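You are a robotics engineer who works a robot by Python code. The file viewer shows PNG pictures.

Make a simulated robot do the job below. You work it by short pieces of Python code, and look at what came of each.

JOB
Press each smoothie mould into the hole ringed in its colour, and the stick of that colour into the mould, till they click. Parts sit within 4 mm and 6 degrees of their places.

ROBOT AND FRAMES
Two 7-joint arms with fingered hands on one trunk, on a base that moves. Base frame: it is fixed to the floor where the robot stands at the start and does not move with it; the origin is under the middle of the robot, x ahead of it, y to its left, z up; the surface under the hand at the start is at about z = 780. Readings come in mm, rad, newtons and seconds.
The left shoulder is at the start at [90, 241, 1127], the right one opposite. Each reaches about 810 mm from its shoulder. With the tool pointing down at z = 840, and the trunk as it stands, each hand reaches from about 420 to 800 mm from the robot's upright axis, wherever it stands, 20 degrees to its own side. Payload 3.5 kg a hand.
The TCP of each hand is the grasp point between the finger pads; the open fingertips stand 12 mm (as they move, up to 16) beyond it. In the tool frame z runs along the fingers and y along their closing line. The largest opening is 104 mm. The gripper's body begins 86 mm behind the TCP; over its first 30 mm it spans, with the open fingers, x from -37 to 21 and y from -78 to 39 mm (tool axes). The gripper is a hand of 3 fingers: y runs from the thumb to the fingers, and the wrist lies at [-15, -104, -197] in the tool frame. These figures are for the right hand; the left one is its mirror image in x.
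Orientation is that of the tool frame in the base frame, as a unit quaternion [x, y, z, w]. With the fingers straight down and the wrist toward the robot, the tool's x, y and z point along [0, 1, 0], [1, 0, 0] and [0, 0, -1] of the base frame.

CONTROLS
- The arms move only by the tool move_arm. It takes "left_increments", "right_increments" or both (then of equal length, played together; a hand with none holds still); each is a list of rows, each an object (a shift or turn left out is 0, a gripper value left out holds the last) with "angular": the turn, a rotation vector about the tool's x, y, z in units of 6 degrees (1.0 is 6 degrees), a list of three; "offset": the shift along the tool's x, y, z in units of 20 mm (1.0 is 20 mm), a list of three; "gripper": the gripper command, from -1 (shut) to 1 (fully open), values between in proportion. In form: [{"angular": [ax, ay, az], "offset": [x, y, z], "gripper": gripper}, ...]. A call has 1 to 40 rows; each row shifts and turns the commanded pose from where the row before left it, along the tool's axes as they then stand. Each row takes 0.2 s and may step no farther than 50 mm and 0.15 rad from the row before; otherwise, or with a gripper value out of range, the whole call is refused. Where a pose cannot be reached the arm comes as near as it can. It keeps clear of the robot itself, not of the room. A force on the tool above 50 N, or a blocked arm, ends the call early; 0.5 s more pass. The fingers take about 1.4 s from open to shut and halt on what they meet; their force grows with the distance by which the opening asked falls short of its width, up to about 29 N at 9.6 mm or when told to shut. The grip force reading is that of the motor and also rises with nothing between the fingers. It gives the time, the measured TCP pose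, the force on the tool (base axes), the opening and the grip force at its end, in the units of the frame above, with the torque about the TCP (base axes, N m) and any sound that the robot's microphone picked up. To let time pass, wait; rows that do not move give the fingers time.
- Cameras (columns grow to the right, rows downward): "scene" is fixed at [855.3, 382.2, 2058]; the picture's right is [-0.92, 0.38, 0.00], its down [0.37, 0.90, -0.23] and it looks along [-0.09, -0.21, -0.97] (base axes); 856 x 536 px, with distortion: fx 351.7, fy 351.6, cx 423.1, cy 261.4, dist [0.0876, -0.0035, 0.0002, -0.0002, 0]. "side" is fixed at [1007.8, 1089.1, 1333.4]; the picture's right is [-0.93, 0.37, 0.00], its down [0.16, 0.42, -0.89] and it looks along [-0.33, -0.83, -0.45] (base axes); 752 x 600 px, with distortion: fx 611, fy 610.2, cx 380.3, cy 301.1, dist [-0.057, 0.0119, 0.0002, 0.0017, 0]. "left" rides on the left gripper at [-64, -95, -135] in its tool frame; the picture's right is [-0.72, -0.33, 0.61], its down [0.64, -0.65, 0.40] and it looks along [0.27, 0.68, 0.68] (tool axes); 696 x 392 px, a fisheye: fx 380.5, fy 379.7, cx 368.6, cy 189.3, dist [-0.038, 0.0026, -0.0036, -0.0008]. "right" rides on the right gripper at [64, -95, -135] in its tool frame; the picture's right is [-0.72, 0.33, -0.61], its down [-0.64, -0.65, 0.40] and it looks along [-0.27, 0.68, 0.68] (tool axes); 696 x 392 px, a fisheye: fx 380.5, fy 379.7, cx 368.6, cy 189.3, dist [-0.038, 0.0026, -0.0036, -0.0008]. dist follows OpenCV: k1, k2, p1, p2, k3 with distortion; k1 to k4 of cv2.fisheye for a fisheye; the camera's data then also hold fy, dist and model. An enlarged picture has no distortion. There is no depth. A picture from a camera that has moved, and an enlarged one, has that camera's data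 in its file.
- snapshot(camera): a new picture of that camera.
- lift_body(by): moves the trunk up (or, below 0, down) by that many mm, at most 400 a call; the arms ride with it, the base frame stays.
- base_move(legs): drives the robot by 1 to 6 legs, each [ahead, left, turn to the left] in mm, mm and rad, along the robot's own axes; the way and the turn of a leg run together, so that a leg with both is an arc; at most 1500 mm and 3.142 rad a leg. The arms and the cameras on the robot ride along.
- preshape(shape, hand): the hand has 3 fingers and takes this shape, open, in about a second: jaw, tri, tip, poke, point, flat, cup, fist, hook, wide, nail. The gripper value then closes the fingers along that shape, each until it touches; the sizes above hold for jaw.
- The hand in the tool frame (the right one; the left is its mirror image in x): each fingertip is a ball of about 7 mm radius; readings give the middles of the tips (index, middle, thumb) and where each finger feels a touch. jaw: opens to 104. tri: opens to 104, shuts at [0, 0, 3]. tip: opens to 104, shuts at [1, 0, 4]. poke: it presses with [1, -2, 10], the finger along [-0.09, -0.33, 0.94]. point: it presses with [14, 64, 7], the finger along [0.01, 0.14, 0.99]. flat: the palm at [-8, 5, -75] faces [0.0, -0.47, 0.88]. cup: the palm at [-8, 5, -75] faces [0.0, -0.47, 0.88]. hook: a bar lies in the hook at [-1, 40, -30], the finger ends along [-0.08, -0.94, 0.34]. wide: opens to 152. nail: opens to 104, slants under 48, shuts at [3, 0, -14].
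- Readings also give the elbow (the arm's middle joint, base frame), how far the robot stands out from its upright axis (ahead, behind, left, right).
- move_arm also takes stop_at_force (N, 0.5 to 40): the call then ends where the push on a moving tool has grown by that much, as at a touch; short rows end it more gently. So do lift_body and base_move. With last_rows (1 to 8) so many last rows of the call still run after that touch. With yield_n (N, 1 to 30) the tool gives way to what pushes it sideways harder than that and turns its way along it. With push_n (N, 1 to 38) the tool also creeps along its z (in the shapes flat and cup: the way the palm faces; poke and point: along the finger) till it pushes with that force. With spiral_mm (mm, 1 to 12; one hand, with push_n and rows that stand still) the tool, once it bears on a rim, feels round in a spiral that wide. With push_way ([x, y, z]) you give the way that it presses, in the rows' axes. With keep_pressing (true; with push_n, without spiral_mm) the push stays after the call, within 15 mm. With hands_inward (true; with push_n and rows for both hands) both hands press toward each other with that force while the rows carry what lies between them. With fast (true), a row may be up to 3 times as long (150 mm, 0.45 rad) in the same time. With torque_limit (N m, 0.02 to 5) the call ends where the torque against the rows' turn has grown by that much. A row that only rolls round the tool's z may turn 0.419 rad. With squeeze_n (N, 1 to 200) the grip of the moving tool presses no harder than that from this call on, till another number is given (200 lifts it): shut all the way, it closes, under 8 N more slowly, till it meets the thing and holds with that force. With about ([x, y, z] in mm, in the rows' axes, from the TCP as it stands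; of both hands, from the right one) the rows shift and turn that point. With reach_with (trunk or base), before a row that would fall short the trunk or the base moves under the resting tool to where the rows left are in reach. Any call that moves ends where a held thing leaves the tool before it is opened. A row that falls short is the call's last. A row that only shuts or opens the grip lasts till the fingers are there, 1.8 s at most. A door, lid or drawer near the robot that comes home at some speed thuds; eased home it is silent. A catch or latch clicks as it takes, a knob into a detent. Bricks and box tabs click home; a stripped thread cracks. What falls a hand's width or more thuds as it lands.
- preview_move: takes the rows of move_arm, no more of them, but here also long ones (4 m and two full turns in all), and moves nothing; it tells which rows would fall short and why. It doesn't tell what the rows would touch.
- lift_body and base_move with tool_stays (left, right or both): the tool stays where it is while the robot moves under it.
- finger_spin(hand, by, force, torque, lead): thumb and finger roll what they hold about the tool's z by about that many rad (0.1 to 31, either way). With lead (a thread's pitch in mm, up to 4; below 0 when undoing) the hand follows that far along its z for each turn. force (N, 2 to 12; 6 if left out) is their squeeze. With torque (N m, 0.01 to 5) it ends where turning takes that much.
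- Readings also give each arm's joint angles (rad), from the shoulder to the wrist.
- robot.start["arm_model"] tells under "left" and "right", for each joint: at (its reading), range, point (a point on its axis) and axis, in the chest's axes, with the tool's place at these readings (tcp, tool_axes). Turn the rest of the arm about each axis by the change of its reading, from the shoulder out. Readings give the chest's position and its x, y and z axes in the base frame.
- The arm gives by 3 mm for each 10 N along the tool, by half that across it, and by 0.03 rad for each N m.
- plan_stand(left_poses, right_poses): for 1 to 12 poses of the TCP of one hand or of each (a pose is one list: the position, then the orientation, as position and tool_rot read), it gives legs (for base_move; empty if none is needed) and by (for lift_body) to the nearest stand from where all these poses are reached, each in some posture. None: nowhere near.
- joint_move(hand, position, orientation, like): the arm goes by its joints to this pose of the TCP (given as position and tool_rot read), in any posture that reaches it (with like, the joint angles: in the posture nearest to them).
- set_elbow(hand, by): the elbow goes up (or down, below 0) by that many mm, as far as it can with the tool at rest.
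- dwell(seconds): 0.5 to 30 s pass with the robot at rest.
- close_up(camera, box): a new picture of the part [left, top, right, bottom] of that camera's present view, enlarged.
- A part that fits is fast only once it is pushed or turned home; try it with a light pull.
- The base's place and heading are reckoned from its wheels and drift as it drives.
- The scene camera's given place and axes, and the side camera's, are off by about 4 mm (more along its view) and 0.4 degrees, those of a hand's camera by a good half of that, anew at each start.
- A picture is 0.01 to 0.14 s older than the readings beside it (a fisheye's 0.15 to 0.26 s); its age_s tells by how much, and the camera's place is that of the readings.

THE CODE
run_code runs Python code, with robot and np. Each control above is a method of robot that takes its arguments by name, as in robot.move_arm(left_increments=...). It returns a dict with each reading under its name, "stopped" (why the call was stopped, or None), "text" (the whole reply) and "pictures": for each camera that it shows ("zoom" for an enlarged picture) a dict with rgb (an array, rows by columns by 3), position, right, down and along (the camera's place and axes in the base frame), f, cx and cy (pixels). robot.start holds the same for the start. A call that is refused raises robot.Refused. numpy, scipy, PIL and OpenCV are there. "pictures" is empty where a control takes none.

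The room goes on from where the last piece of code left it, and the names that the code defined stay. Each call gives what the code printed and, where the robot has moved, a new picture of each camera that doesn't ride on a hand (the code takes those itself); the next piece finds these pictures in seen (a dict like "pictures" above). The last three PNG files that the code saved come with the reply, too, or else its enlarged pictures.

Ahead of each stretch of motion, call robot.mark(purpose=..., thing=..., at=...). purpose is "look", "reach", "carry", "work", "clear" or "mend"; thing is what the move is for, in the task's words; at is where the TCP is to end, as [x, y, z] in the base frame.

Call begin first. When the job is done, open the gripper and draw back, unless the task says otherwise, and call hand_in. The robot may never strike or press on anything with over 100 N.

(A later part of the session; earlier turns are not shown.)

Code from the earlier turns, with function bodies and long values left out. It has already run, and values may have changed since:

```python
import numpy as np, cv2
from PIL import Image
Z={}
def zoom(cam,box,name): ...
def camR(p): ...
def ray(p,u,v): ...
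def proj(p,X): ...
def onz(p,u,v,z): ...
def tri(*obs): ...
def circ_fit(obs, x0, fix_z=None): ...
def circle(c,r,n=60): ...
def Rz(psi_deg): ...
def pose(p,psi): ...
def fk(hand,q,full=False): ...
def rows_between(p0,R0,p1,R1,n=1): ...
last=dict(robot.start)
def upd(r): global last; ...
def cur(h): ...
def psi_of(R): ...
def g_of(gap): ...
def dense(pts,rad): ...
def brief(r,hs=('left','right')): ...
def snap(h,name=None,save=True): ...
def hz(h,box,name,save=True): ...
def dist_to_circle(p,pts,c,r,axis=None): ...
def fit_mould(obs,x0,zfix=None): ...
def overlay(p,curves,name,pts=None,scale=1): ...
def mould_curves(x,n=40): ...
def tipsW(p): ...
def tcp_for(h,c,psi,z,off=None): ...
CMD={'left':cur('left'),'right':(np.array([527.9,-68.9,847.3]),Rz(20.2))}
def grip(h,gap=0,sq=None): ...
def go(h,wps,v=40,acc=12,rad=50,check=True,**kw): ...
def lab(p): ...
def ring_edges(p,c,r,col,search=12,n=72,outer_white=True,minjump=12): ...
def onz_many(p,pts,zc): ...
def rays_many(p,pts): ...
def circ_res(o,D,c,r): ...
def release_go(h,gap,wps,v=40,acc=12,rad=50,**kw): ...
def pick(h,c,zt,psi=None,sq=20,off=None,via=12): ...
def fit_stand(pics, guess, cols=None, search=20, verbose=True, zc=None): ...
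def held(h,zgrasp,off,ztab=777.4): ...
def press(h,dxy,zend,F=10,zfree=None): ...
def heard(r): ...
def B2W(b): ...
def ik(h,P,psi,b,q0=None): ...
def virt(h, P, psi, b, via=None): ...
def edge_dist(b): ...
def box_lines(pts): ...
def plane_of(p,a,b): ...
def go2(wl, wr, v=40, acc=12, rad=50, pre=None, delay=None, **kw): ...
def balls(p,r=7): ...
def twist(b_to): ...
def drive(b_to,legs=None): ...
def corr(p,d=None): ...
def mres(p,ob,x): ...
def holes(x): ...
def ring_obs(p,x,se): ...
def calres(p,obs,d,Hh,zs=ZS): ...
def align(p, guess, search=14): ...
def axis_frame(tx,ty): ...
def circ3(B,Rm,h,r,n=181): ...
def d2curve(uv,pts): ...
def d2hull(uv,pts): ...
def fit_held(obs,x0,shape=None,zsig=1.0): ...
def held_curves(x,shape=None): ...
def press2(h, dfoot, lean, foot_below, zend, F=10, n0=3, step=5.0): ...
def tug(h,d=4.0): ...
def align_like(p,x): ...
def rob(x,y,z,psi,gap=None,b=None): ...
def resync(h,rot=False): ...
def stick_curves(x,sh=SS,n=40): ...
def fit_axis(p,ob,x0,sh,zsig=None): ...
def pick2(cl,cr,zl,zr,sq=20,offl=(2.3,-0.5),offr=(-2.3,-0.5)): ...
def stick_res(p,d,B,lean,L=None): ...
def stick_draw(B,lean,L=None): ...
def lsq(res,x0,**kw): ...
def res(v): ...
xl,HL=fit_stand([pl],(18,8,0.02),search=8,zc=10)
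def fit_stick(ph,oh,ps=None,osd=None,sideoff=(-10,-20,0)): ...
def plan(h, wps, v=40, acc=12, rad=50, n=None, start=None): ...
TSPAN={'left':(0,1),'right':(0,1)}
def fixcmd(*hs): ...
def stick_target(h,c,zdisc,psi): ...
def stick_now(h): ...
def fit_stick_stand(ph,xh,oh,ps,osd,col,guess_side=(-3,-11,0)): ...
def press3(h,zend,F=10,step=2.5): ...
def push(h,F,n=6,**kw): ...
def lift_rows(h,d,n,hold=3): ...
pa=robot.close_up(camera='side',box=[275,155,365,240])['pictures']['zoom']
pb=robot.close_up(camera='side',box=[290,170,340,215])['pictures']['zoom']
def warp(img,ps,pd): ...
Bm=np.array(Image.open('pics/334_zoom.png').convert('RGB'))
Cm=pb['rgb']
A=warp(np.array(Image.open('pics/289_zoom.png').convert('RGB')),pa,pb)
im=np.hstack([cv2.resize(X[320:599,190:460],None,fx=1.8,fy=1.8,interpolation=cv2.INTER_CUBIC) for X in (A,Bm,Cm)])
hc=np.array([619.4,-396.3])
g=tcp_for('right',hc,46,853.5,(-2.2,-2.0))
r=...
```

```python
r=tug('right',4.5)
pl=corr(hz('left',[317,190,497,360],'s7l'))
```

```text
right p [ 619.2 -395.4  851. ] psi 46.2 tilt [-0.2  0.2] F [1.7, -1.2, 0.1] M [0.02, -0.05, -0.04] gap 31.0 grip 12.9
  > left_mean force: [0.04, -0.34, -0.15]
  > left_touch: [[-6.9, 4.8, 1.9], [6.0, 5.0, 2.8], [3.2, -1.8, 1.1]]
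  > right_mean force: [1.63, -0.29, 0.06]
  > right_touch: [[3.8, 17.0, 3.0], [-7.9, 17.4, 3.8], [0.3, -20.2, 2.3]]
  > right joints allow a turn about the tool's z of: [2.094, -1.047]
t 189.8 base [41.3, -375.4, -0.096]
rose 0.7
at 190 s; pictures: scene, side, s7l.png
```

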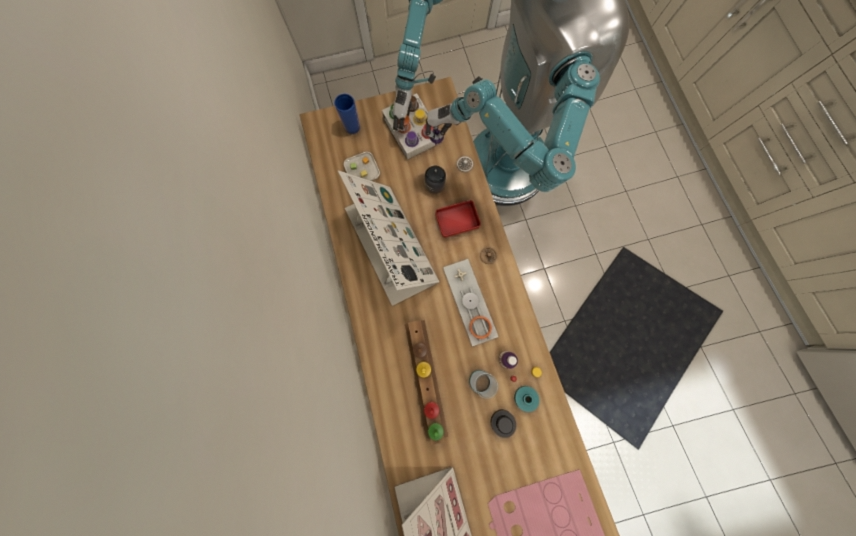

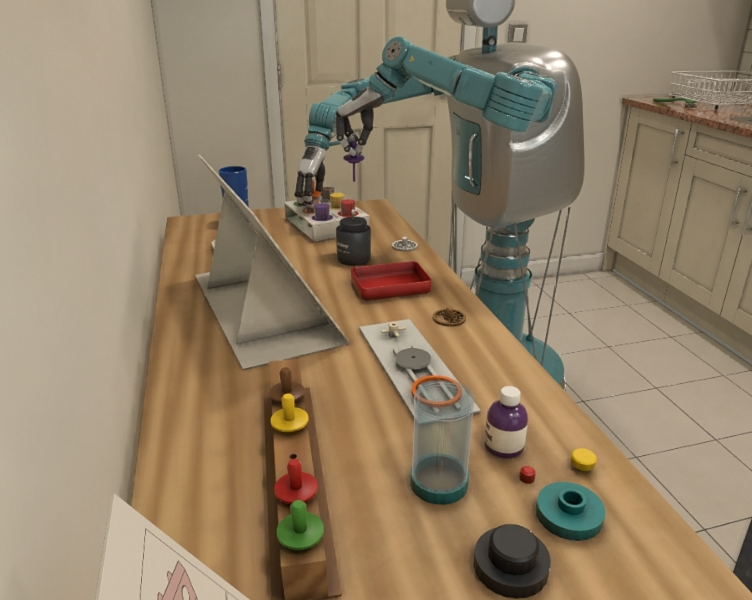

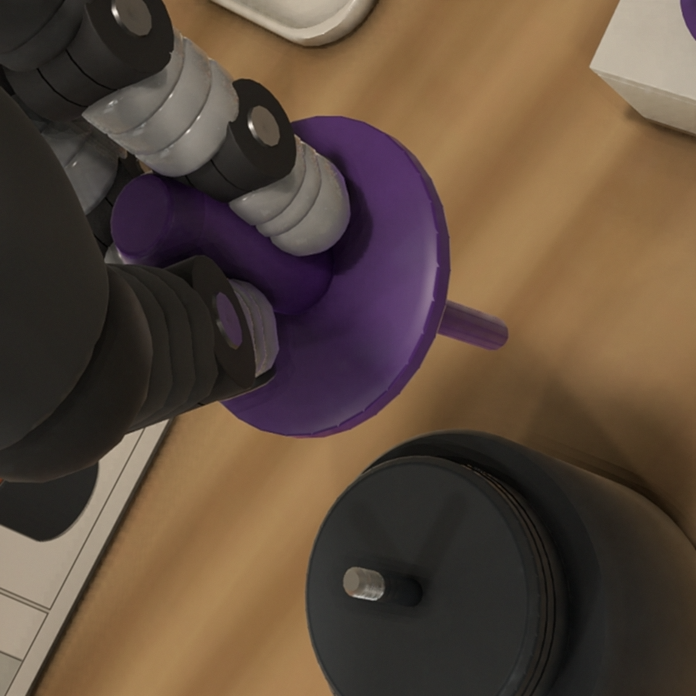

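```python
r=lift_rows('right',2.5,2)
zoom('side',[290,170,340,215],'side1')
```

```text
right p [ 619.6 -392.8  857.8] psi 46.2 tilt [-0.2  0.2] F [-0.5, 0.4, -1.1] M [0.01, -0.01, -0.01] gap 30.4 grip 12.7
  > left_mean force: [-0.02, 0.47, 0.03]
  > left_touch: [[-6.8, 4.5, 2.2], [7.4, 5.2, 2.9], [3.8, -1.8, 0.9]]
  > right_mean force: [-0.17, 0.08, -0.86]
  > right_touch: [[4.2, 17.1, 3.1], [-7.5, 16.8, 4.0], [-1.2, -20.8, 2.6]]
  > right joints allow a turn about the tool's z of: [2.094, -1.047]
  > heard: pop
t 190.9 base [41.3, -375.4, -0.096]
at 191 s; pictures: scene, side, side1.png
```

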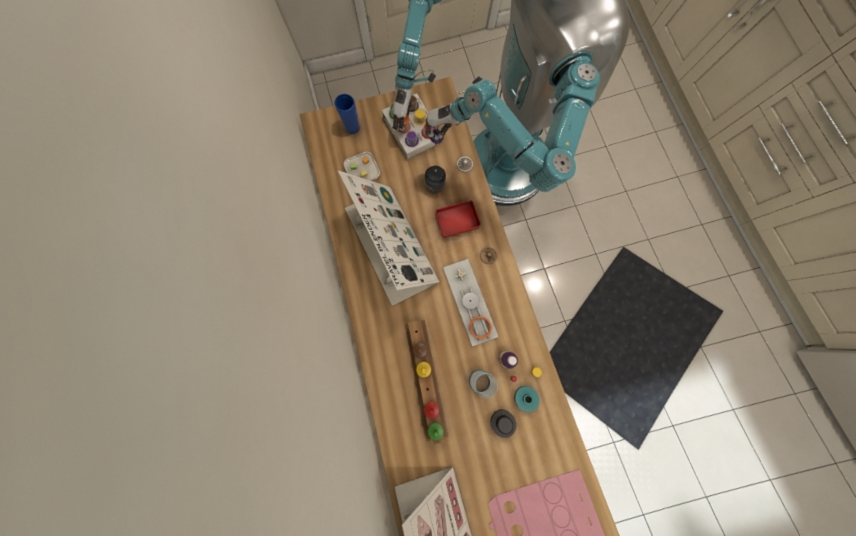

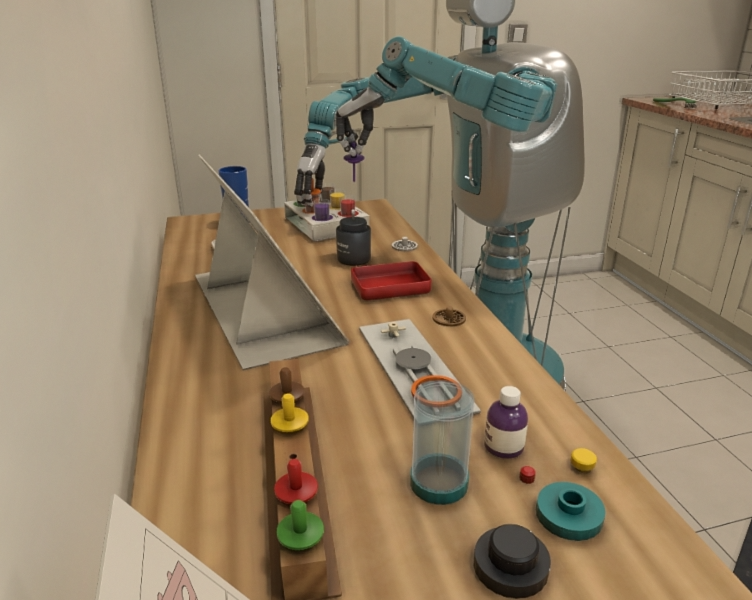

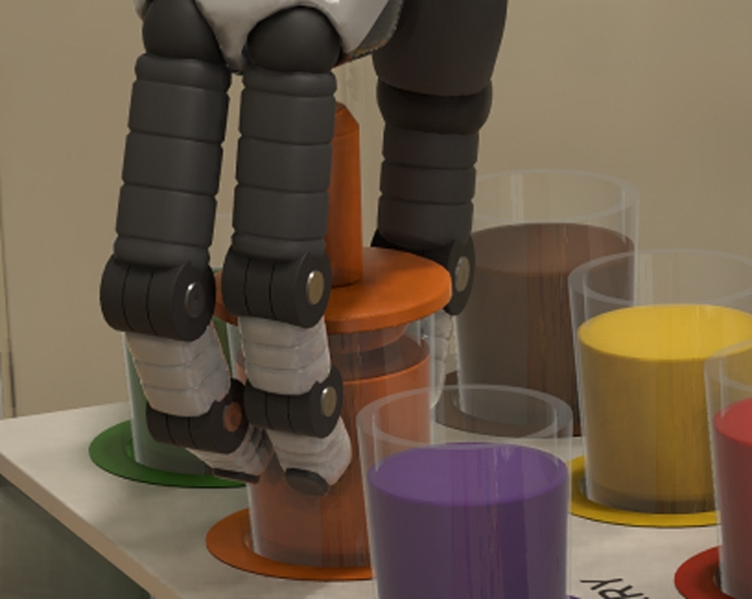

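```python
robot.mark(purpose='mend',thing='orange (mango) mould into the mango hole',at=[620,-393.7,851])
resync('right')
r=press3('right',838,12,step=5.)
zoom('side',[290,170,340,215],'side1'); print(last['right_fingertips'])
```

```text
STOPPED: stopped in row 4 (right hand): the force on the tool changed by as much as was asked; the commanded pose now lies on the row's line, as far along as the tool got
right p [ 620.7 -394.7  850.7] psi 46.1 tilt [0.3 0.2] F [-2.2, -1.6, 2.7] M [-0.02, 0.01, 0.0] gap 30.8 grip 17.5
  > left_touch: [[-7.4, 4.9, 2.1], [7.0, 5.6, 3.3], [3.8, -1.2, 1.1]]
  > right_touch: [[4.8, 15.6, 2.6], [-7.9, 15.5, 3.3], [-0.1, -20.1, 3.2]]
  > right joints allow a turn about the tool's z of: [2.094, -1.047]
  > heard: snap
  > stopped in row 4 (right hand): the force on the tool changed by as much as was asked; the commanded pose now lies on the row's line, as far along as the tool got
t 192.4 base [41.3, -375.4, -0.096]
[[5.6, 19.9, 2.7], [-10.8, 20.3, 4.4], [0.6, -24.8, 3.6]]
at 192 s; pictures: scene, side, side1.png
```

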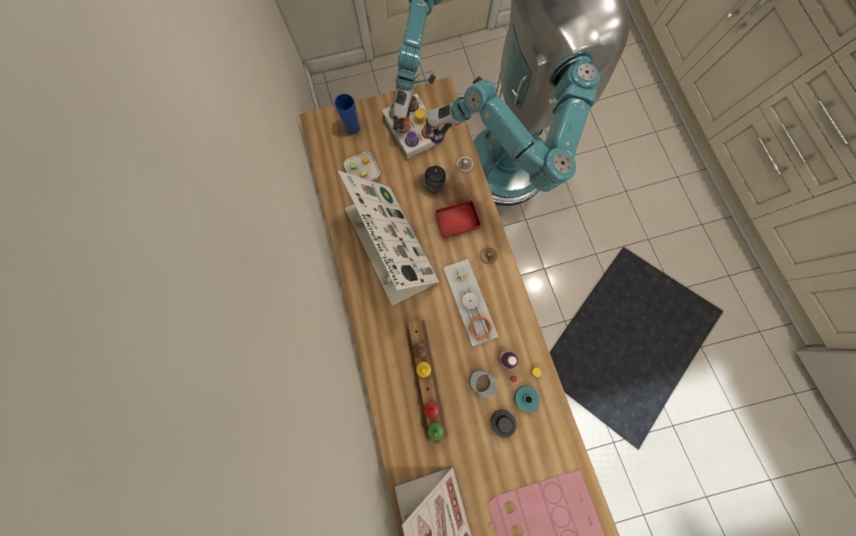

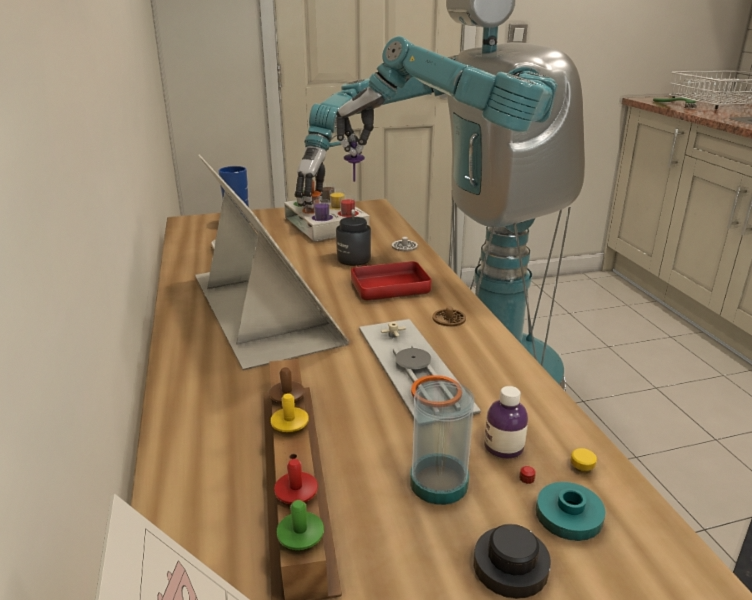

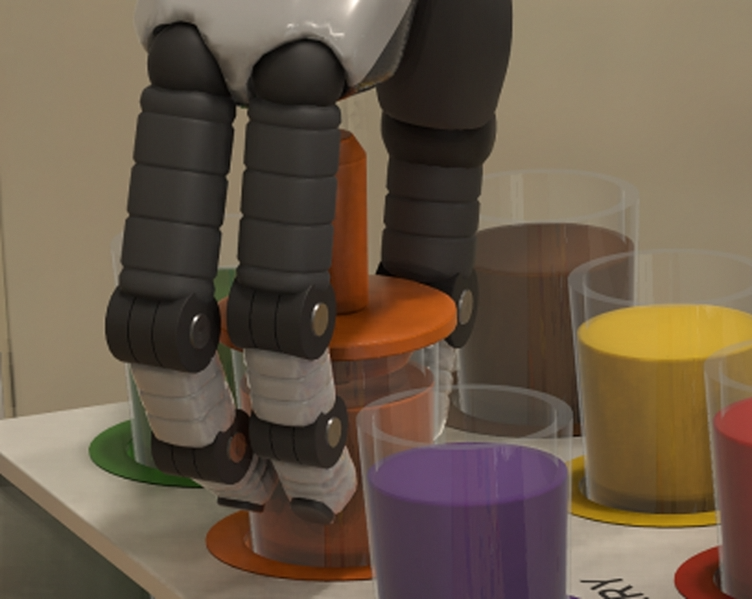

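```python
def tug2(h,target=2.5,step=0.6,dmax=7.2):
    F0=last[h+'_wrist_force'][2]; z0=cur(h)[0][2]; n=int(round(dmax/step)); o=[float(v) for v in CMD[h][1].T@np.array([0,0,step/20])]
    r=upd(robot.move_arm(**{h+'_increments':[{'offset':o}]*n},stop_at_force=float(max(F0,0)+target)))
    CMD[h]=(np.array([*CMD[h][0][:2],cur(h)[0][2]]),CMD[h][1]); brief(r,(h,)); print('rose',round(cur(h)[0][2]-z0,1)); return r
robot.mark(purpose='work',thing='orange (mango) mould: light pull',at=[620,-394,851])
r=tug2('right',2.5)
zoom('side',[290,170,340,215],'side1')
```

```text
STOPPED: stopped in row 10 (right hand): the force on the tool changed by as much as was asked; the commanded pose now lies on the row's line, as far along as the tool got
right p [ 621.4 -394.4  851.5] psi 46.2 tilt [0.3 0.2] F [-2.4, -0.9, -2.4] M [0.0, -0.03, 0.02] gap 29.8 grip 18.1
  > left_touch: [[-7.1, 5.2, 1.9], [6.0, 5.7, 3.3], [4.1, -2.2, 0.9]]
  > right_touch: [[3.7, 16.9, 3.5], [-8.1, 17.1, 3.8], [0.4, -19.9, 2.9]]
  > right joints allow a turn about the tool's z of: [1.92, -1.047]
  > stopped in row 10 (right hand): the force on the tool changed by as much as was asked; the commanded pose now lies on the row's line, as far along as the tool got
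t 194.9 base [41.3, -375.4, -0.096]
rose 0.8
at 195 s; pictures: scene, side, side1.png
```

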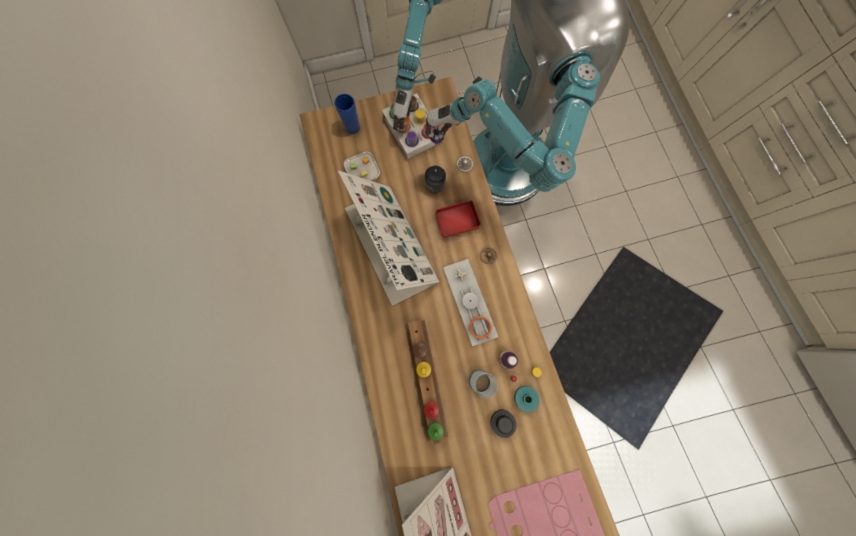

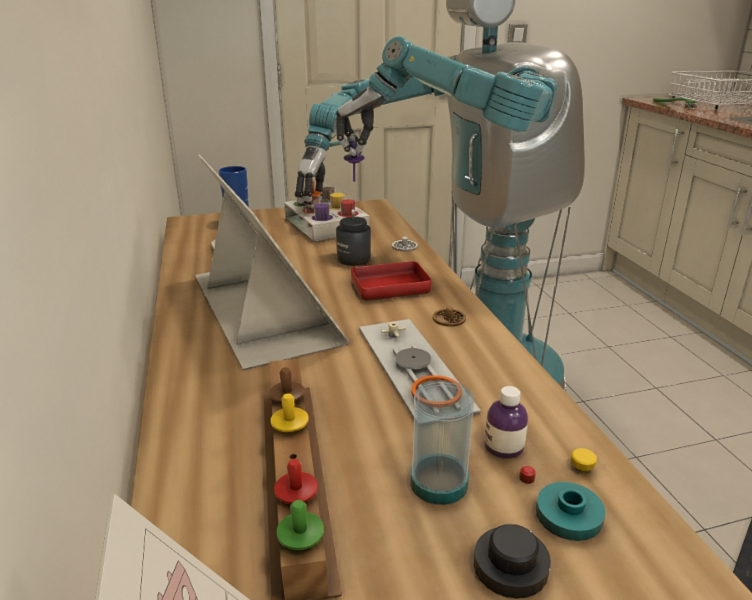

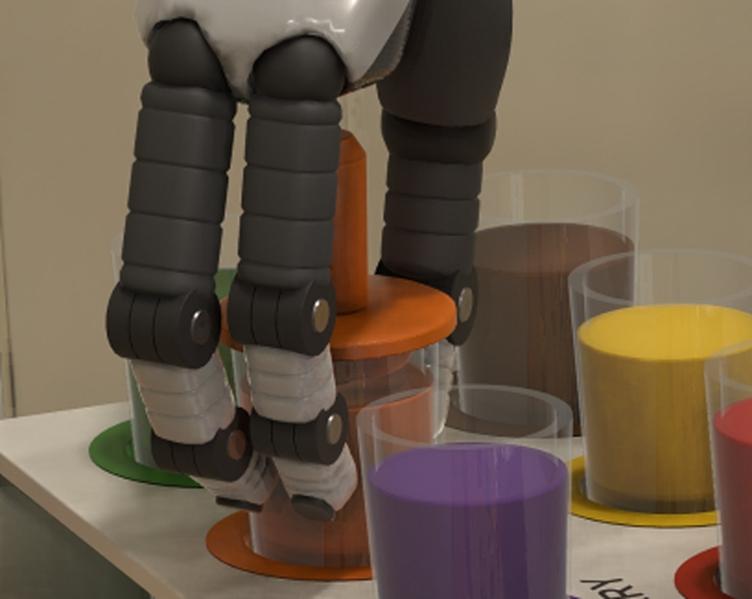

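```python
g=stick_target('left',HL['purple']+np.array([-3,2]),895,-25)
robot.mark(purpose='carry',thing='purple stick',at=[g[0],g[1],892])
resync('left',True); resync('right',True); c=CMD['right'][0]
r=go2([(g[0],g[1],1005,-25),g],[(c[0],c[1],990,46),rob(490,-300,1010,15,40)],pre={'right':66},rad={'left':40,'right':45},delay={'left':9},v={'left':28,'right':40},acc=9); fixcmd('left','right')
p=corr(hz('left',[300,100,580,390],'u4z',save=False))
xs,Hh=fit_stand([p],xl[:3]); B,ln=stick_now('left'); print(Hh['purple'],B,ln)
pl=corr(hz('left',[317,190,497,360],'s8l',save=False))
overlay(pl,stick_draw(B,ln)+[circle((*Hh['purple'],xs[3]),27.8),circle((*Hh['purple'],xs[3]+43.3),20.4)],'o1')
zoom('side',[285,165,365,240],'side1')
```

```text
left p [ 605.4 -328.1  915.3] psi -25.1 tilt [1.  4.4] F [-0.7, -0.6, 0.5] M [-0.04, 0.0, 0.02] gap 0.2 grip 14.4
right p [ 499.3 -720.9 1010.6] psi 9.2 tilt [-0.4  0.2] F [-0.2, -0.5, 0.3] M [0.01, 0.01, -0.05] gap 39.3 grip 0.1
  > left_touch: [[-7.4, 4.6, 2.2], [8.5, 5.8, 3.0], [3.7, -2.3, 0.6]]
  > left joints allow a turn about the tool's z of: [2.269, -2.618]
  > right joints allow a turn about the tool's z of: [2.618, -3.316]
t 200.4 base [41.3, -375.4, -0.096]
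stand fit [11.494, 8.107, 0.026, 824.396] {'brown': 21, 'yellow': 28, 'red': 52, 'orange': 49, 'purple': 49, 'green': 38} med res 0.07
[ 613.7 -328.8] [ 613.1 -327.4  894.1] [-0.2  0. ]
at 200 s; pictures: scene, side, o1.png, side1.png
```

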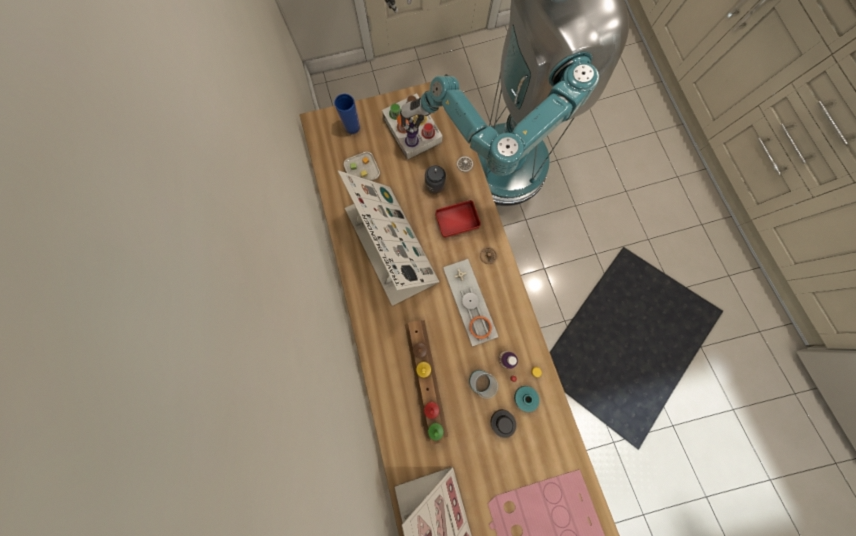

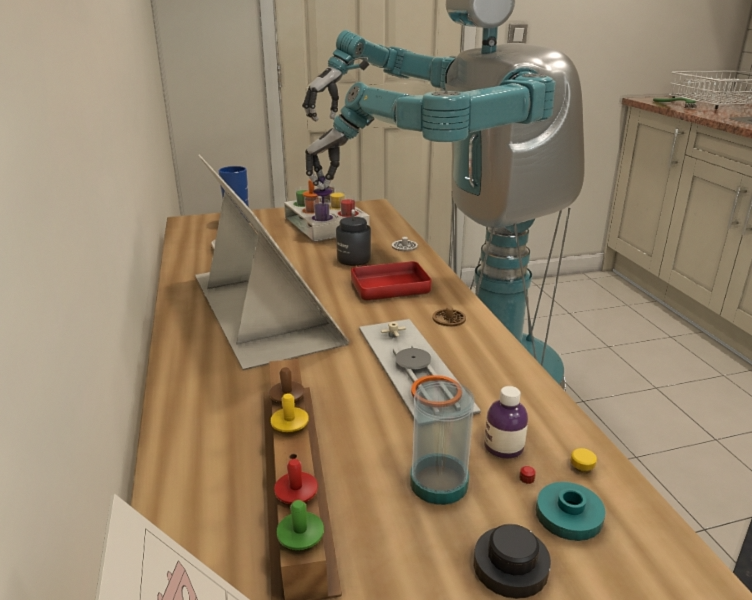

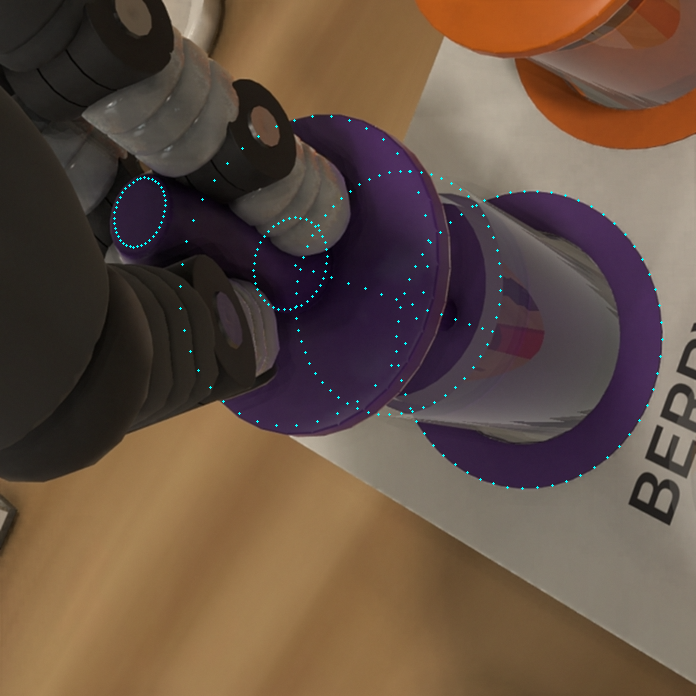

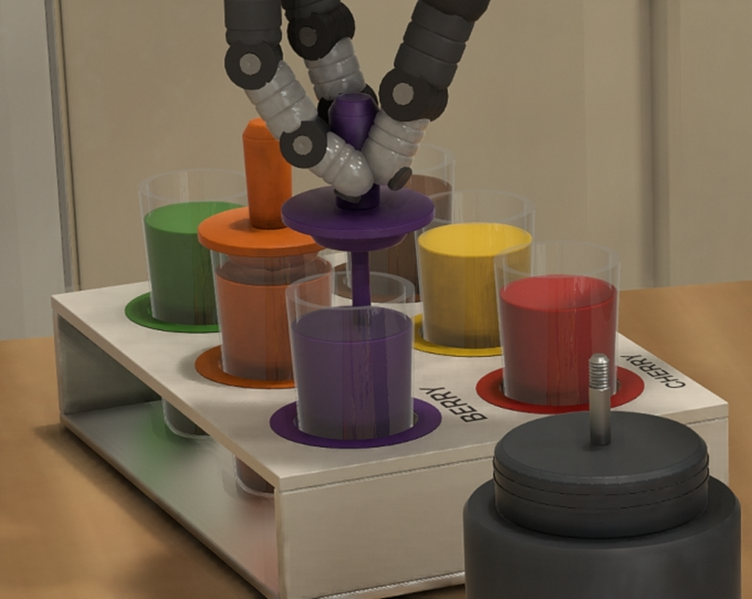

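```python
oh={'disc':[(330,114),(300,118),(380,133),(415,174),(435,245),(425,320),(388,384),(330,426),(285,431),(245,417),(224,401)],'low':[(450,250),(437,330),(390,395),(300,436)],'topc':(144,217)}
osd={'rod':[(360,256),(362,300)],'topc':(352,99),'low':[(282,216),(435,211),(358,237)],'disc':[(282,209),(435,205),(358,229),(310,191),(405,190)]}
v=fit_stick_stand(pl,xs,oh,Z['side1'],osd,'purple')
vv=fit_stick(pl,oh); print(vv[:2]-Hh['purple'])
```

```text
side align [ -4.2 -13.9  -0.  824. ] | disc off the axis [-3.4  1.1] z 897.7 lean [0.5 0.4] res max 1.1 mean 0.34
left disc [ 610.7 -327.8  895.7] lean [-1.6  0.4] in tool [ 1.   5.  19.6] [ 4.1 -2.6] max res 0.5 mean 0.19
[-3.   0.9]
at 200 s; pictures: o1.png, o2.png
```

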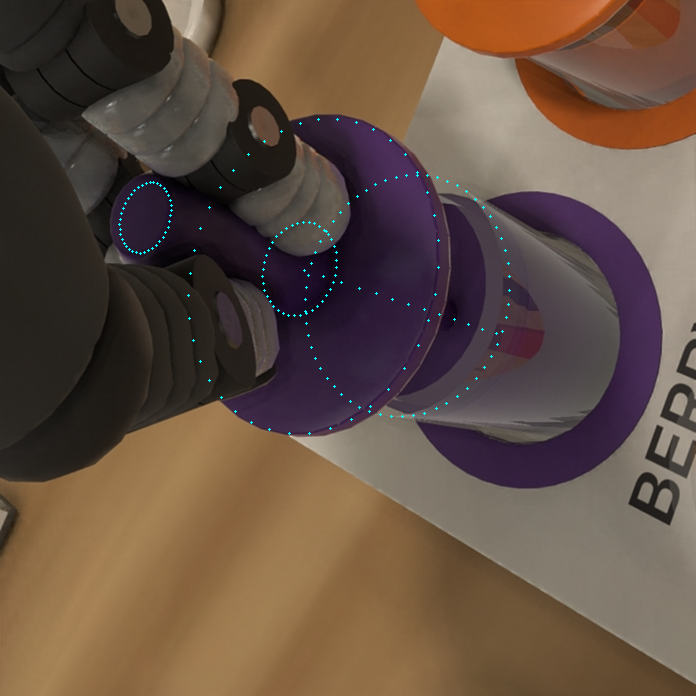

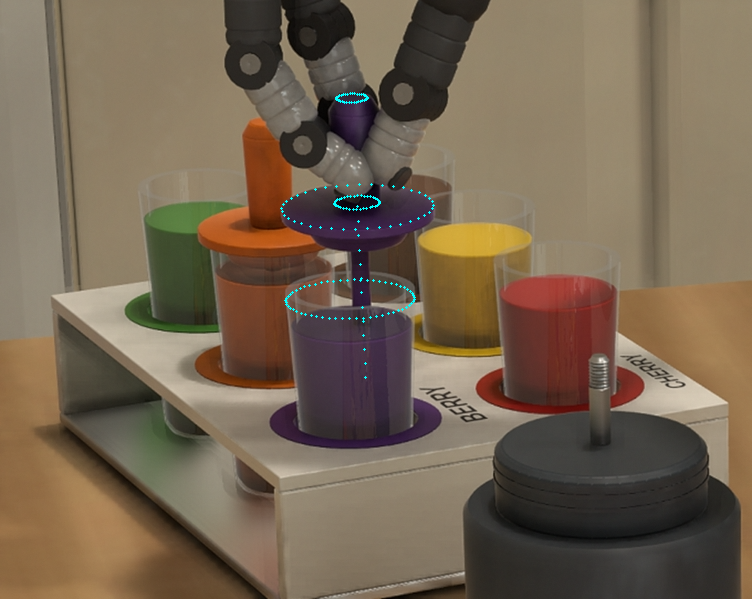

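```python
robot.mark(purpose='work',thing='purple stick into the purple (berry) mould',at=[608.6,-329.2,890.7])
def lower(h,dxy,dz,lean=(0,0),below=27):
    p0,_=cur(h); R0=CMD[h][1]; Q=axis_frame(*lean).T; foot=p0-np.array([0,0,below])
    p1=foot+np.array([dxy[0],dxy[1],-6])+Q@(p0-foot); R1=Q@R0; p2=np.array([p1[0],p1[1],p0[2]-dz])
    rows=rows_between(p0,R0,p1,R1,2)+rows_between(p1,R1,p2,R1,3)
    rows=[{k_:[float(x) for x in v_] for k_,v_ in r_.items()} for r_ in rows]
    r=upd(robot.move_arm(**{h+'_increments':rows})); CMD[h]=(p2,R1); brief(r,(h,)); return r
r=lower('left',(3.2,-1.1),21.0)
zoom('side',[300,180,350,225],'side1')
pl=corr(hz('left',[317,190,497,360],'s9l'))
```

```text
left p [ 607.6 -329.2  894.1] psi -25.1 tilt [0.9 4.4] F [-0.7, -0.9, -0.3] M [-0.01, 0.02, -0.01] gap 0.2 grip 14.5
  > left_touch: [[-7.2, 4.4, 1.9], [7.3, 4.8, 2.9], [4.3, -2.5, 1.4]]
  > left joints allow a turn about the tool's z of: [2.269, -2.443]
t 201.8 base [41.4, -375.4, -0.096]
at 202 s; pictures: scene, side, side1.png, s9l.png
```

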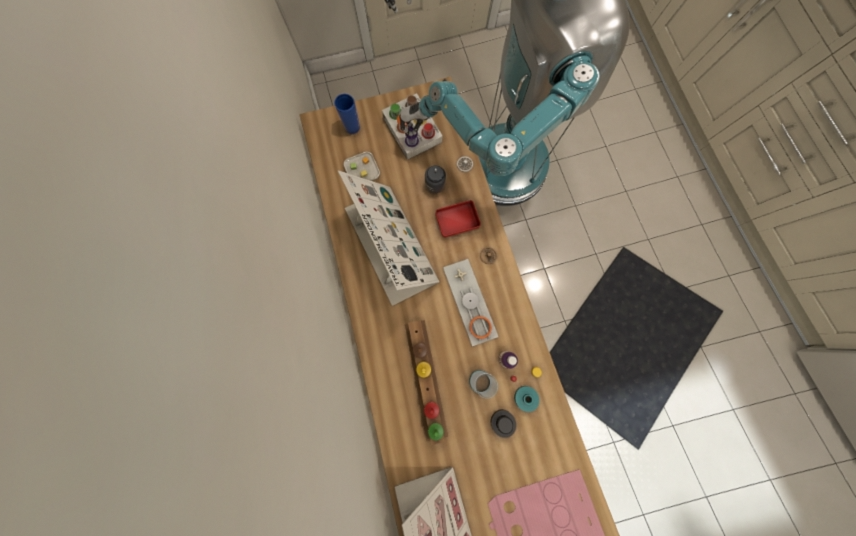

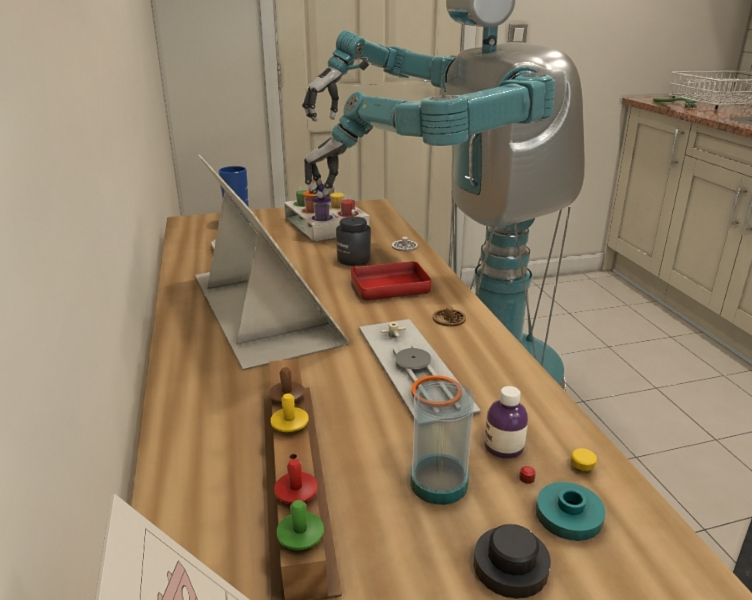

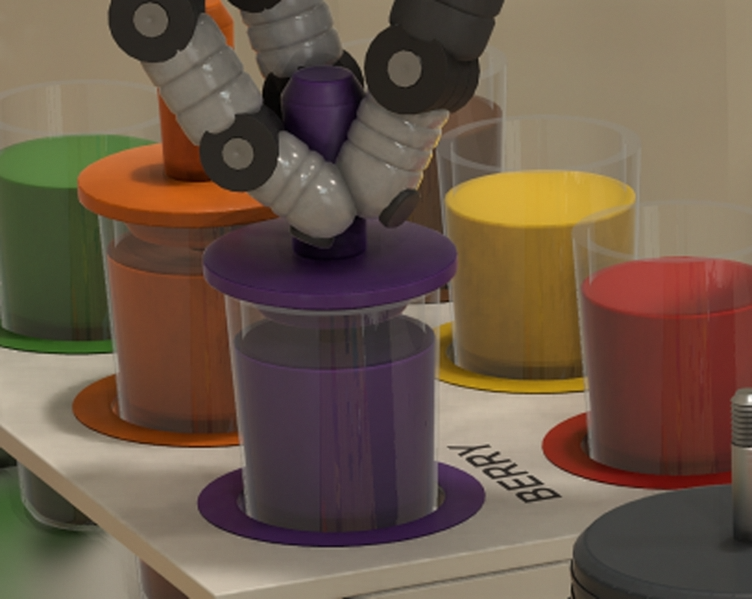

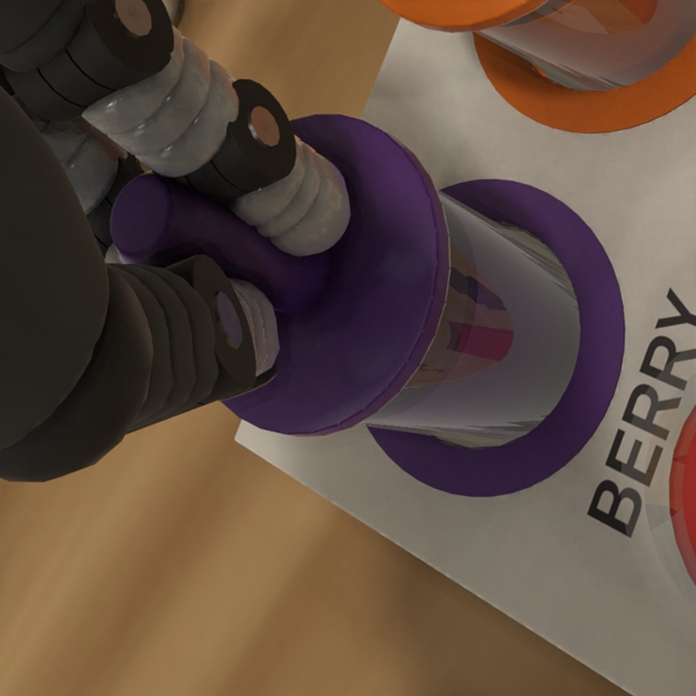

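```python
import inspect
p=hz('left',[317,190,497,360],'l0'); z=zoom('side',[275,160,365,245],'s0')
```

```text
at 202 s; pictures: l0.png, s0.png
```

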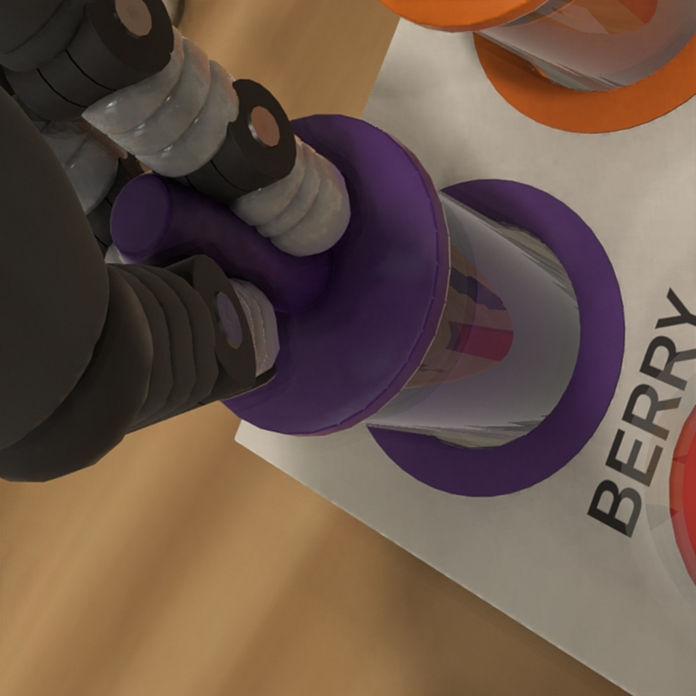

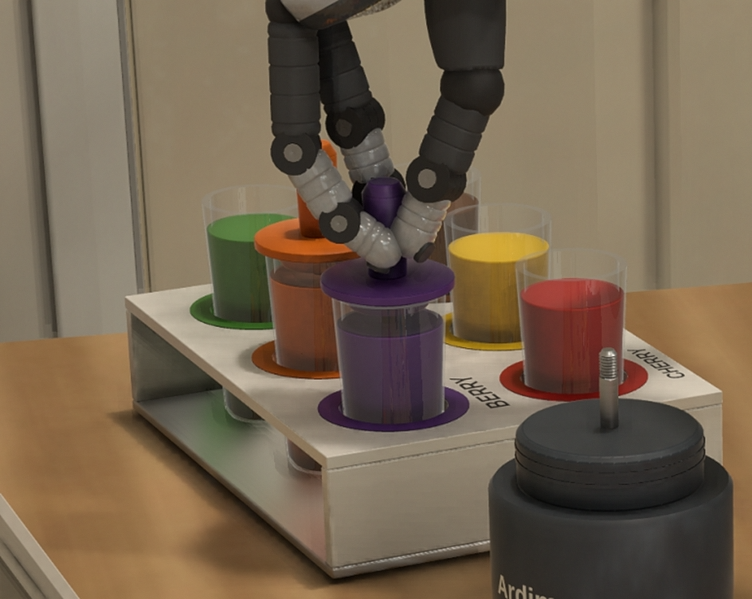

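```python
robot.mark(purpose='work',thing='purple stick',at=[607.6,-329.2,890.5])
for F in (7,12,17):
    r=push('left',F,n=5)
    if heard(r) or r['stopped']: break
    if cur('left')[0][2]<886: break
```

```text
left p [ 606.7 -330.7  891. ] psi -25.2 tilt [1.3 4.1] F [-0.9, 0.2, 6.0] M [-0.09, -0.02, -0.03] gap 0.2 grip 20.2
  > left_mean force: [-0.84, -0.36, 4.23]
  > left_touch: [[-6.2, 6.4, 3.5], [8.9, 6.1, 3.7], [6.1, -0.1, 1.5]]
  > right_mean force: [-0.11, 0.16, -0.11]
  > left joints allow a turn about the tool's z of: [2.269, -2.443]
  > heard: snap, pop
t 203.2 base [41.3, -375.4, -0.096]
[[-9.0, 5.5, 5.0], [12.3, 4.3, 4.8], [8.7, -5.0, 1.2]]
at 203 s; pictures: scene, side
```

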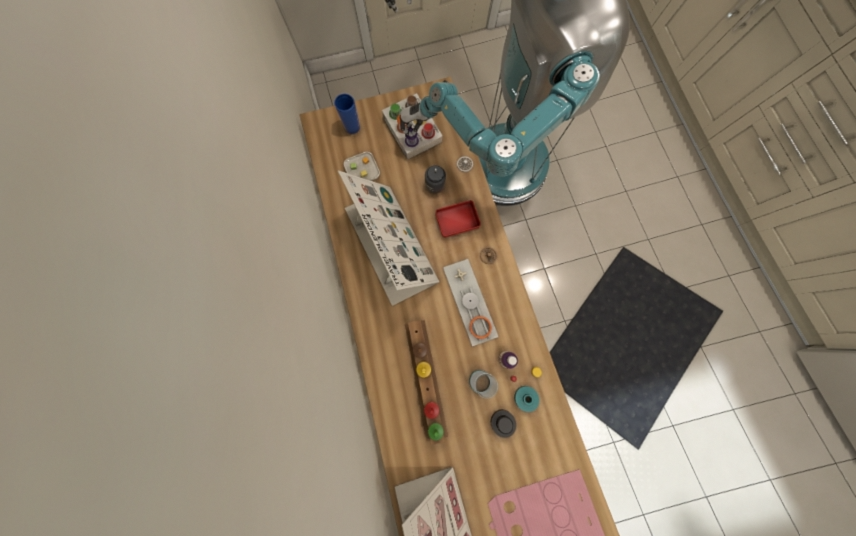

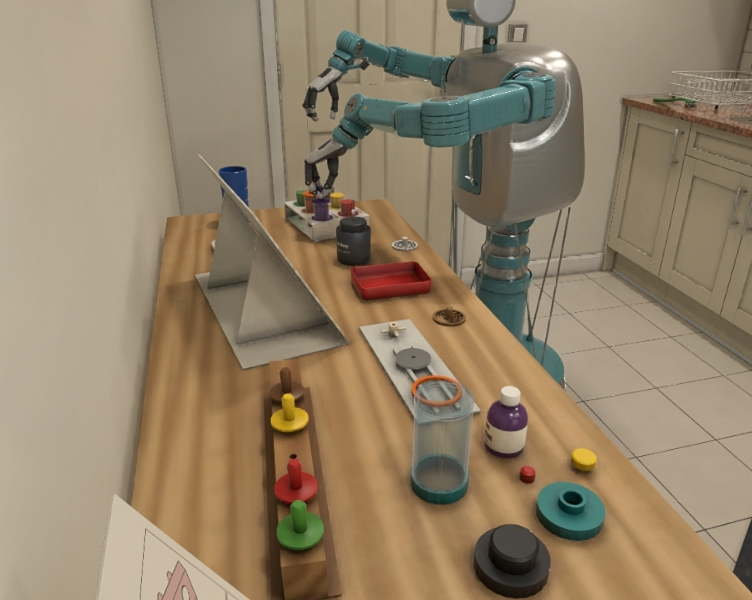

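```python
p=hz('left',[317,190,497,360],'l1'); z=zoom('side',[275,160,365,245],'s1'); z=zoom('side',[298,183,343,228],'s2')
```

```text
at 203 s; pictures: l1.png, s1.png, s2.png
```

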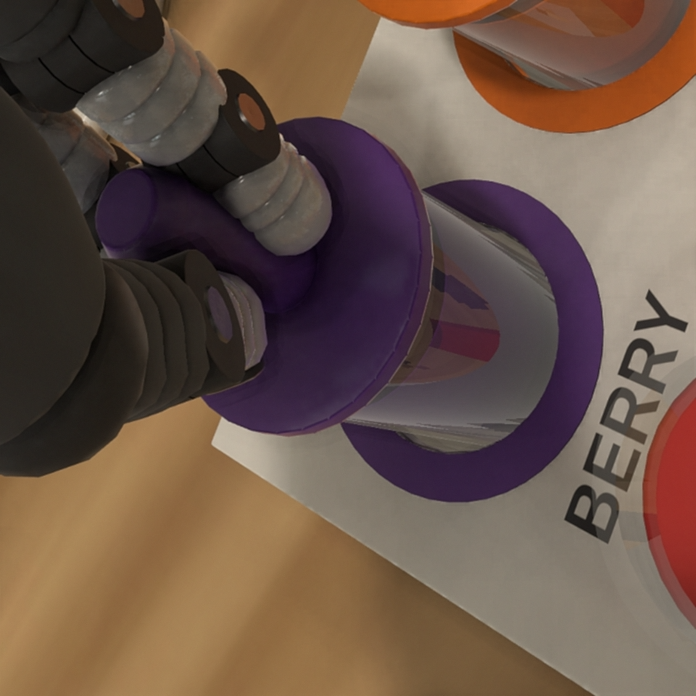

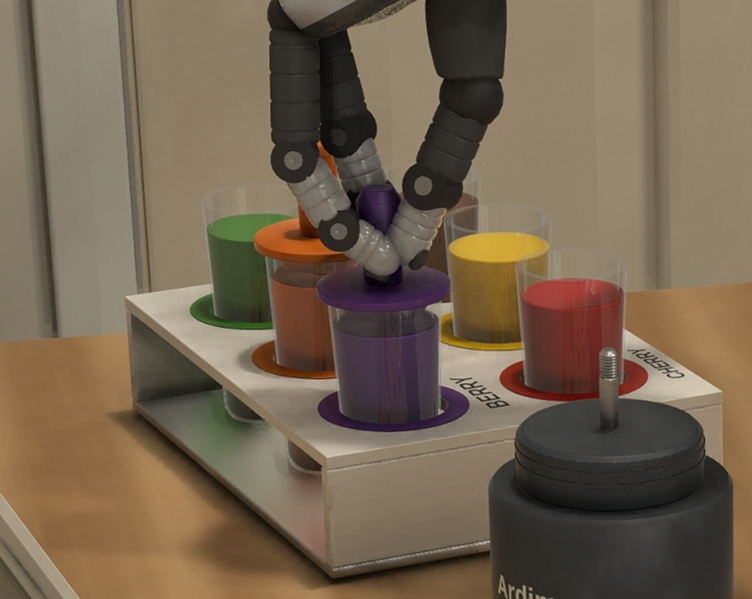

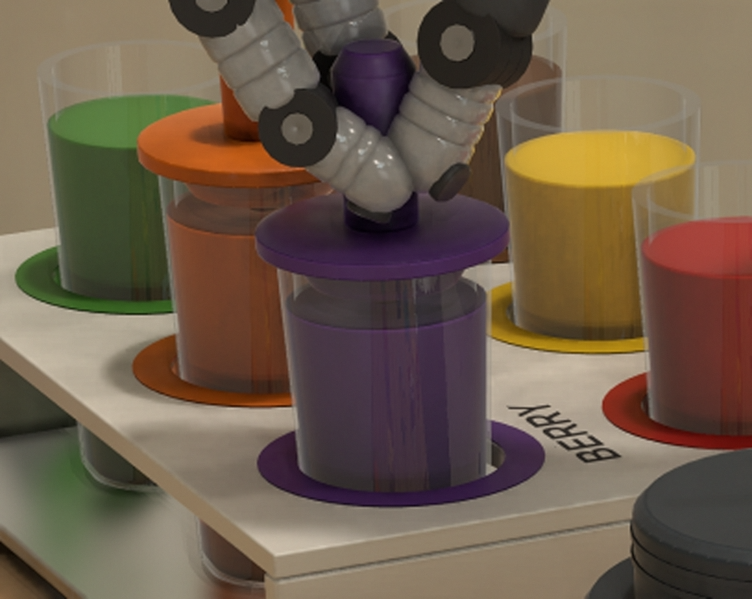

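```python
robot.mark(purpose='mend',thing='berry mould',at=[610,-331,852.5])
print(stick_now('left'))
r=grip('left',18)
p=hz('left',[300,100,580,390],'l2'); z=zoom('side',[298,183,343,228],'s2')
```

```text
(array([ 612.1, -330.6,  871.5]), array([-1.9,  0.7]))
left p [ 606.4 -330.2  890.7] psi -25.2 tilt [0.9 4. ] F [-1.7, -0.7, -1.0] M [-0.07, 0.11, -0.01] gap 21.5 grip 0.0
  > left_mean force: [-1.01, -0.79, 0.62]
  > left_touch: [[-6.5, 21.1, 3.9], [8.6, 20.9, 1.1], -]
  > right_mean force: [0.13, -0.21, -0.07]
  > left joints allow a turn about the tool's z of: [2.269, -2.443]
t 204.9 base [41.3, -375.4, -0.096]
[[-9.5, 22.3, 4.1], [12.3, 18.9, 2.8], [-0.4, -16.9, 3.1]]
at 205 s; pictures: scene, side, l2.png, s2.png
```

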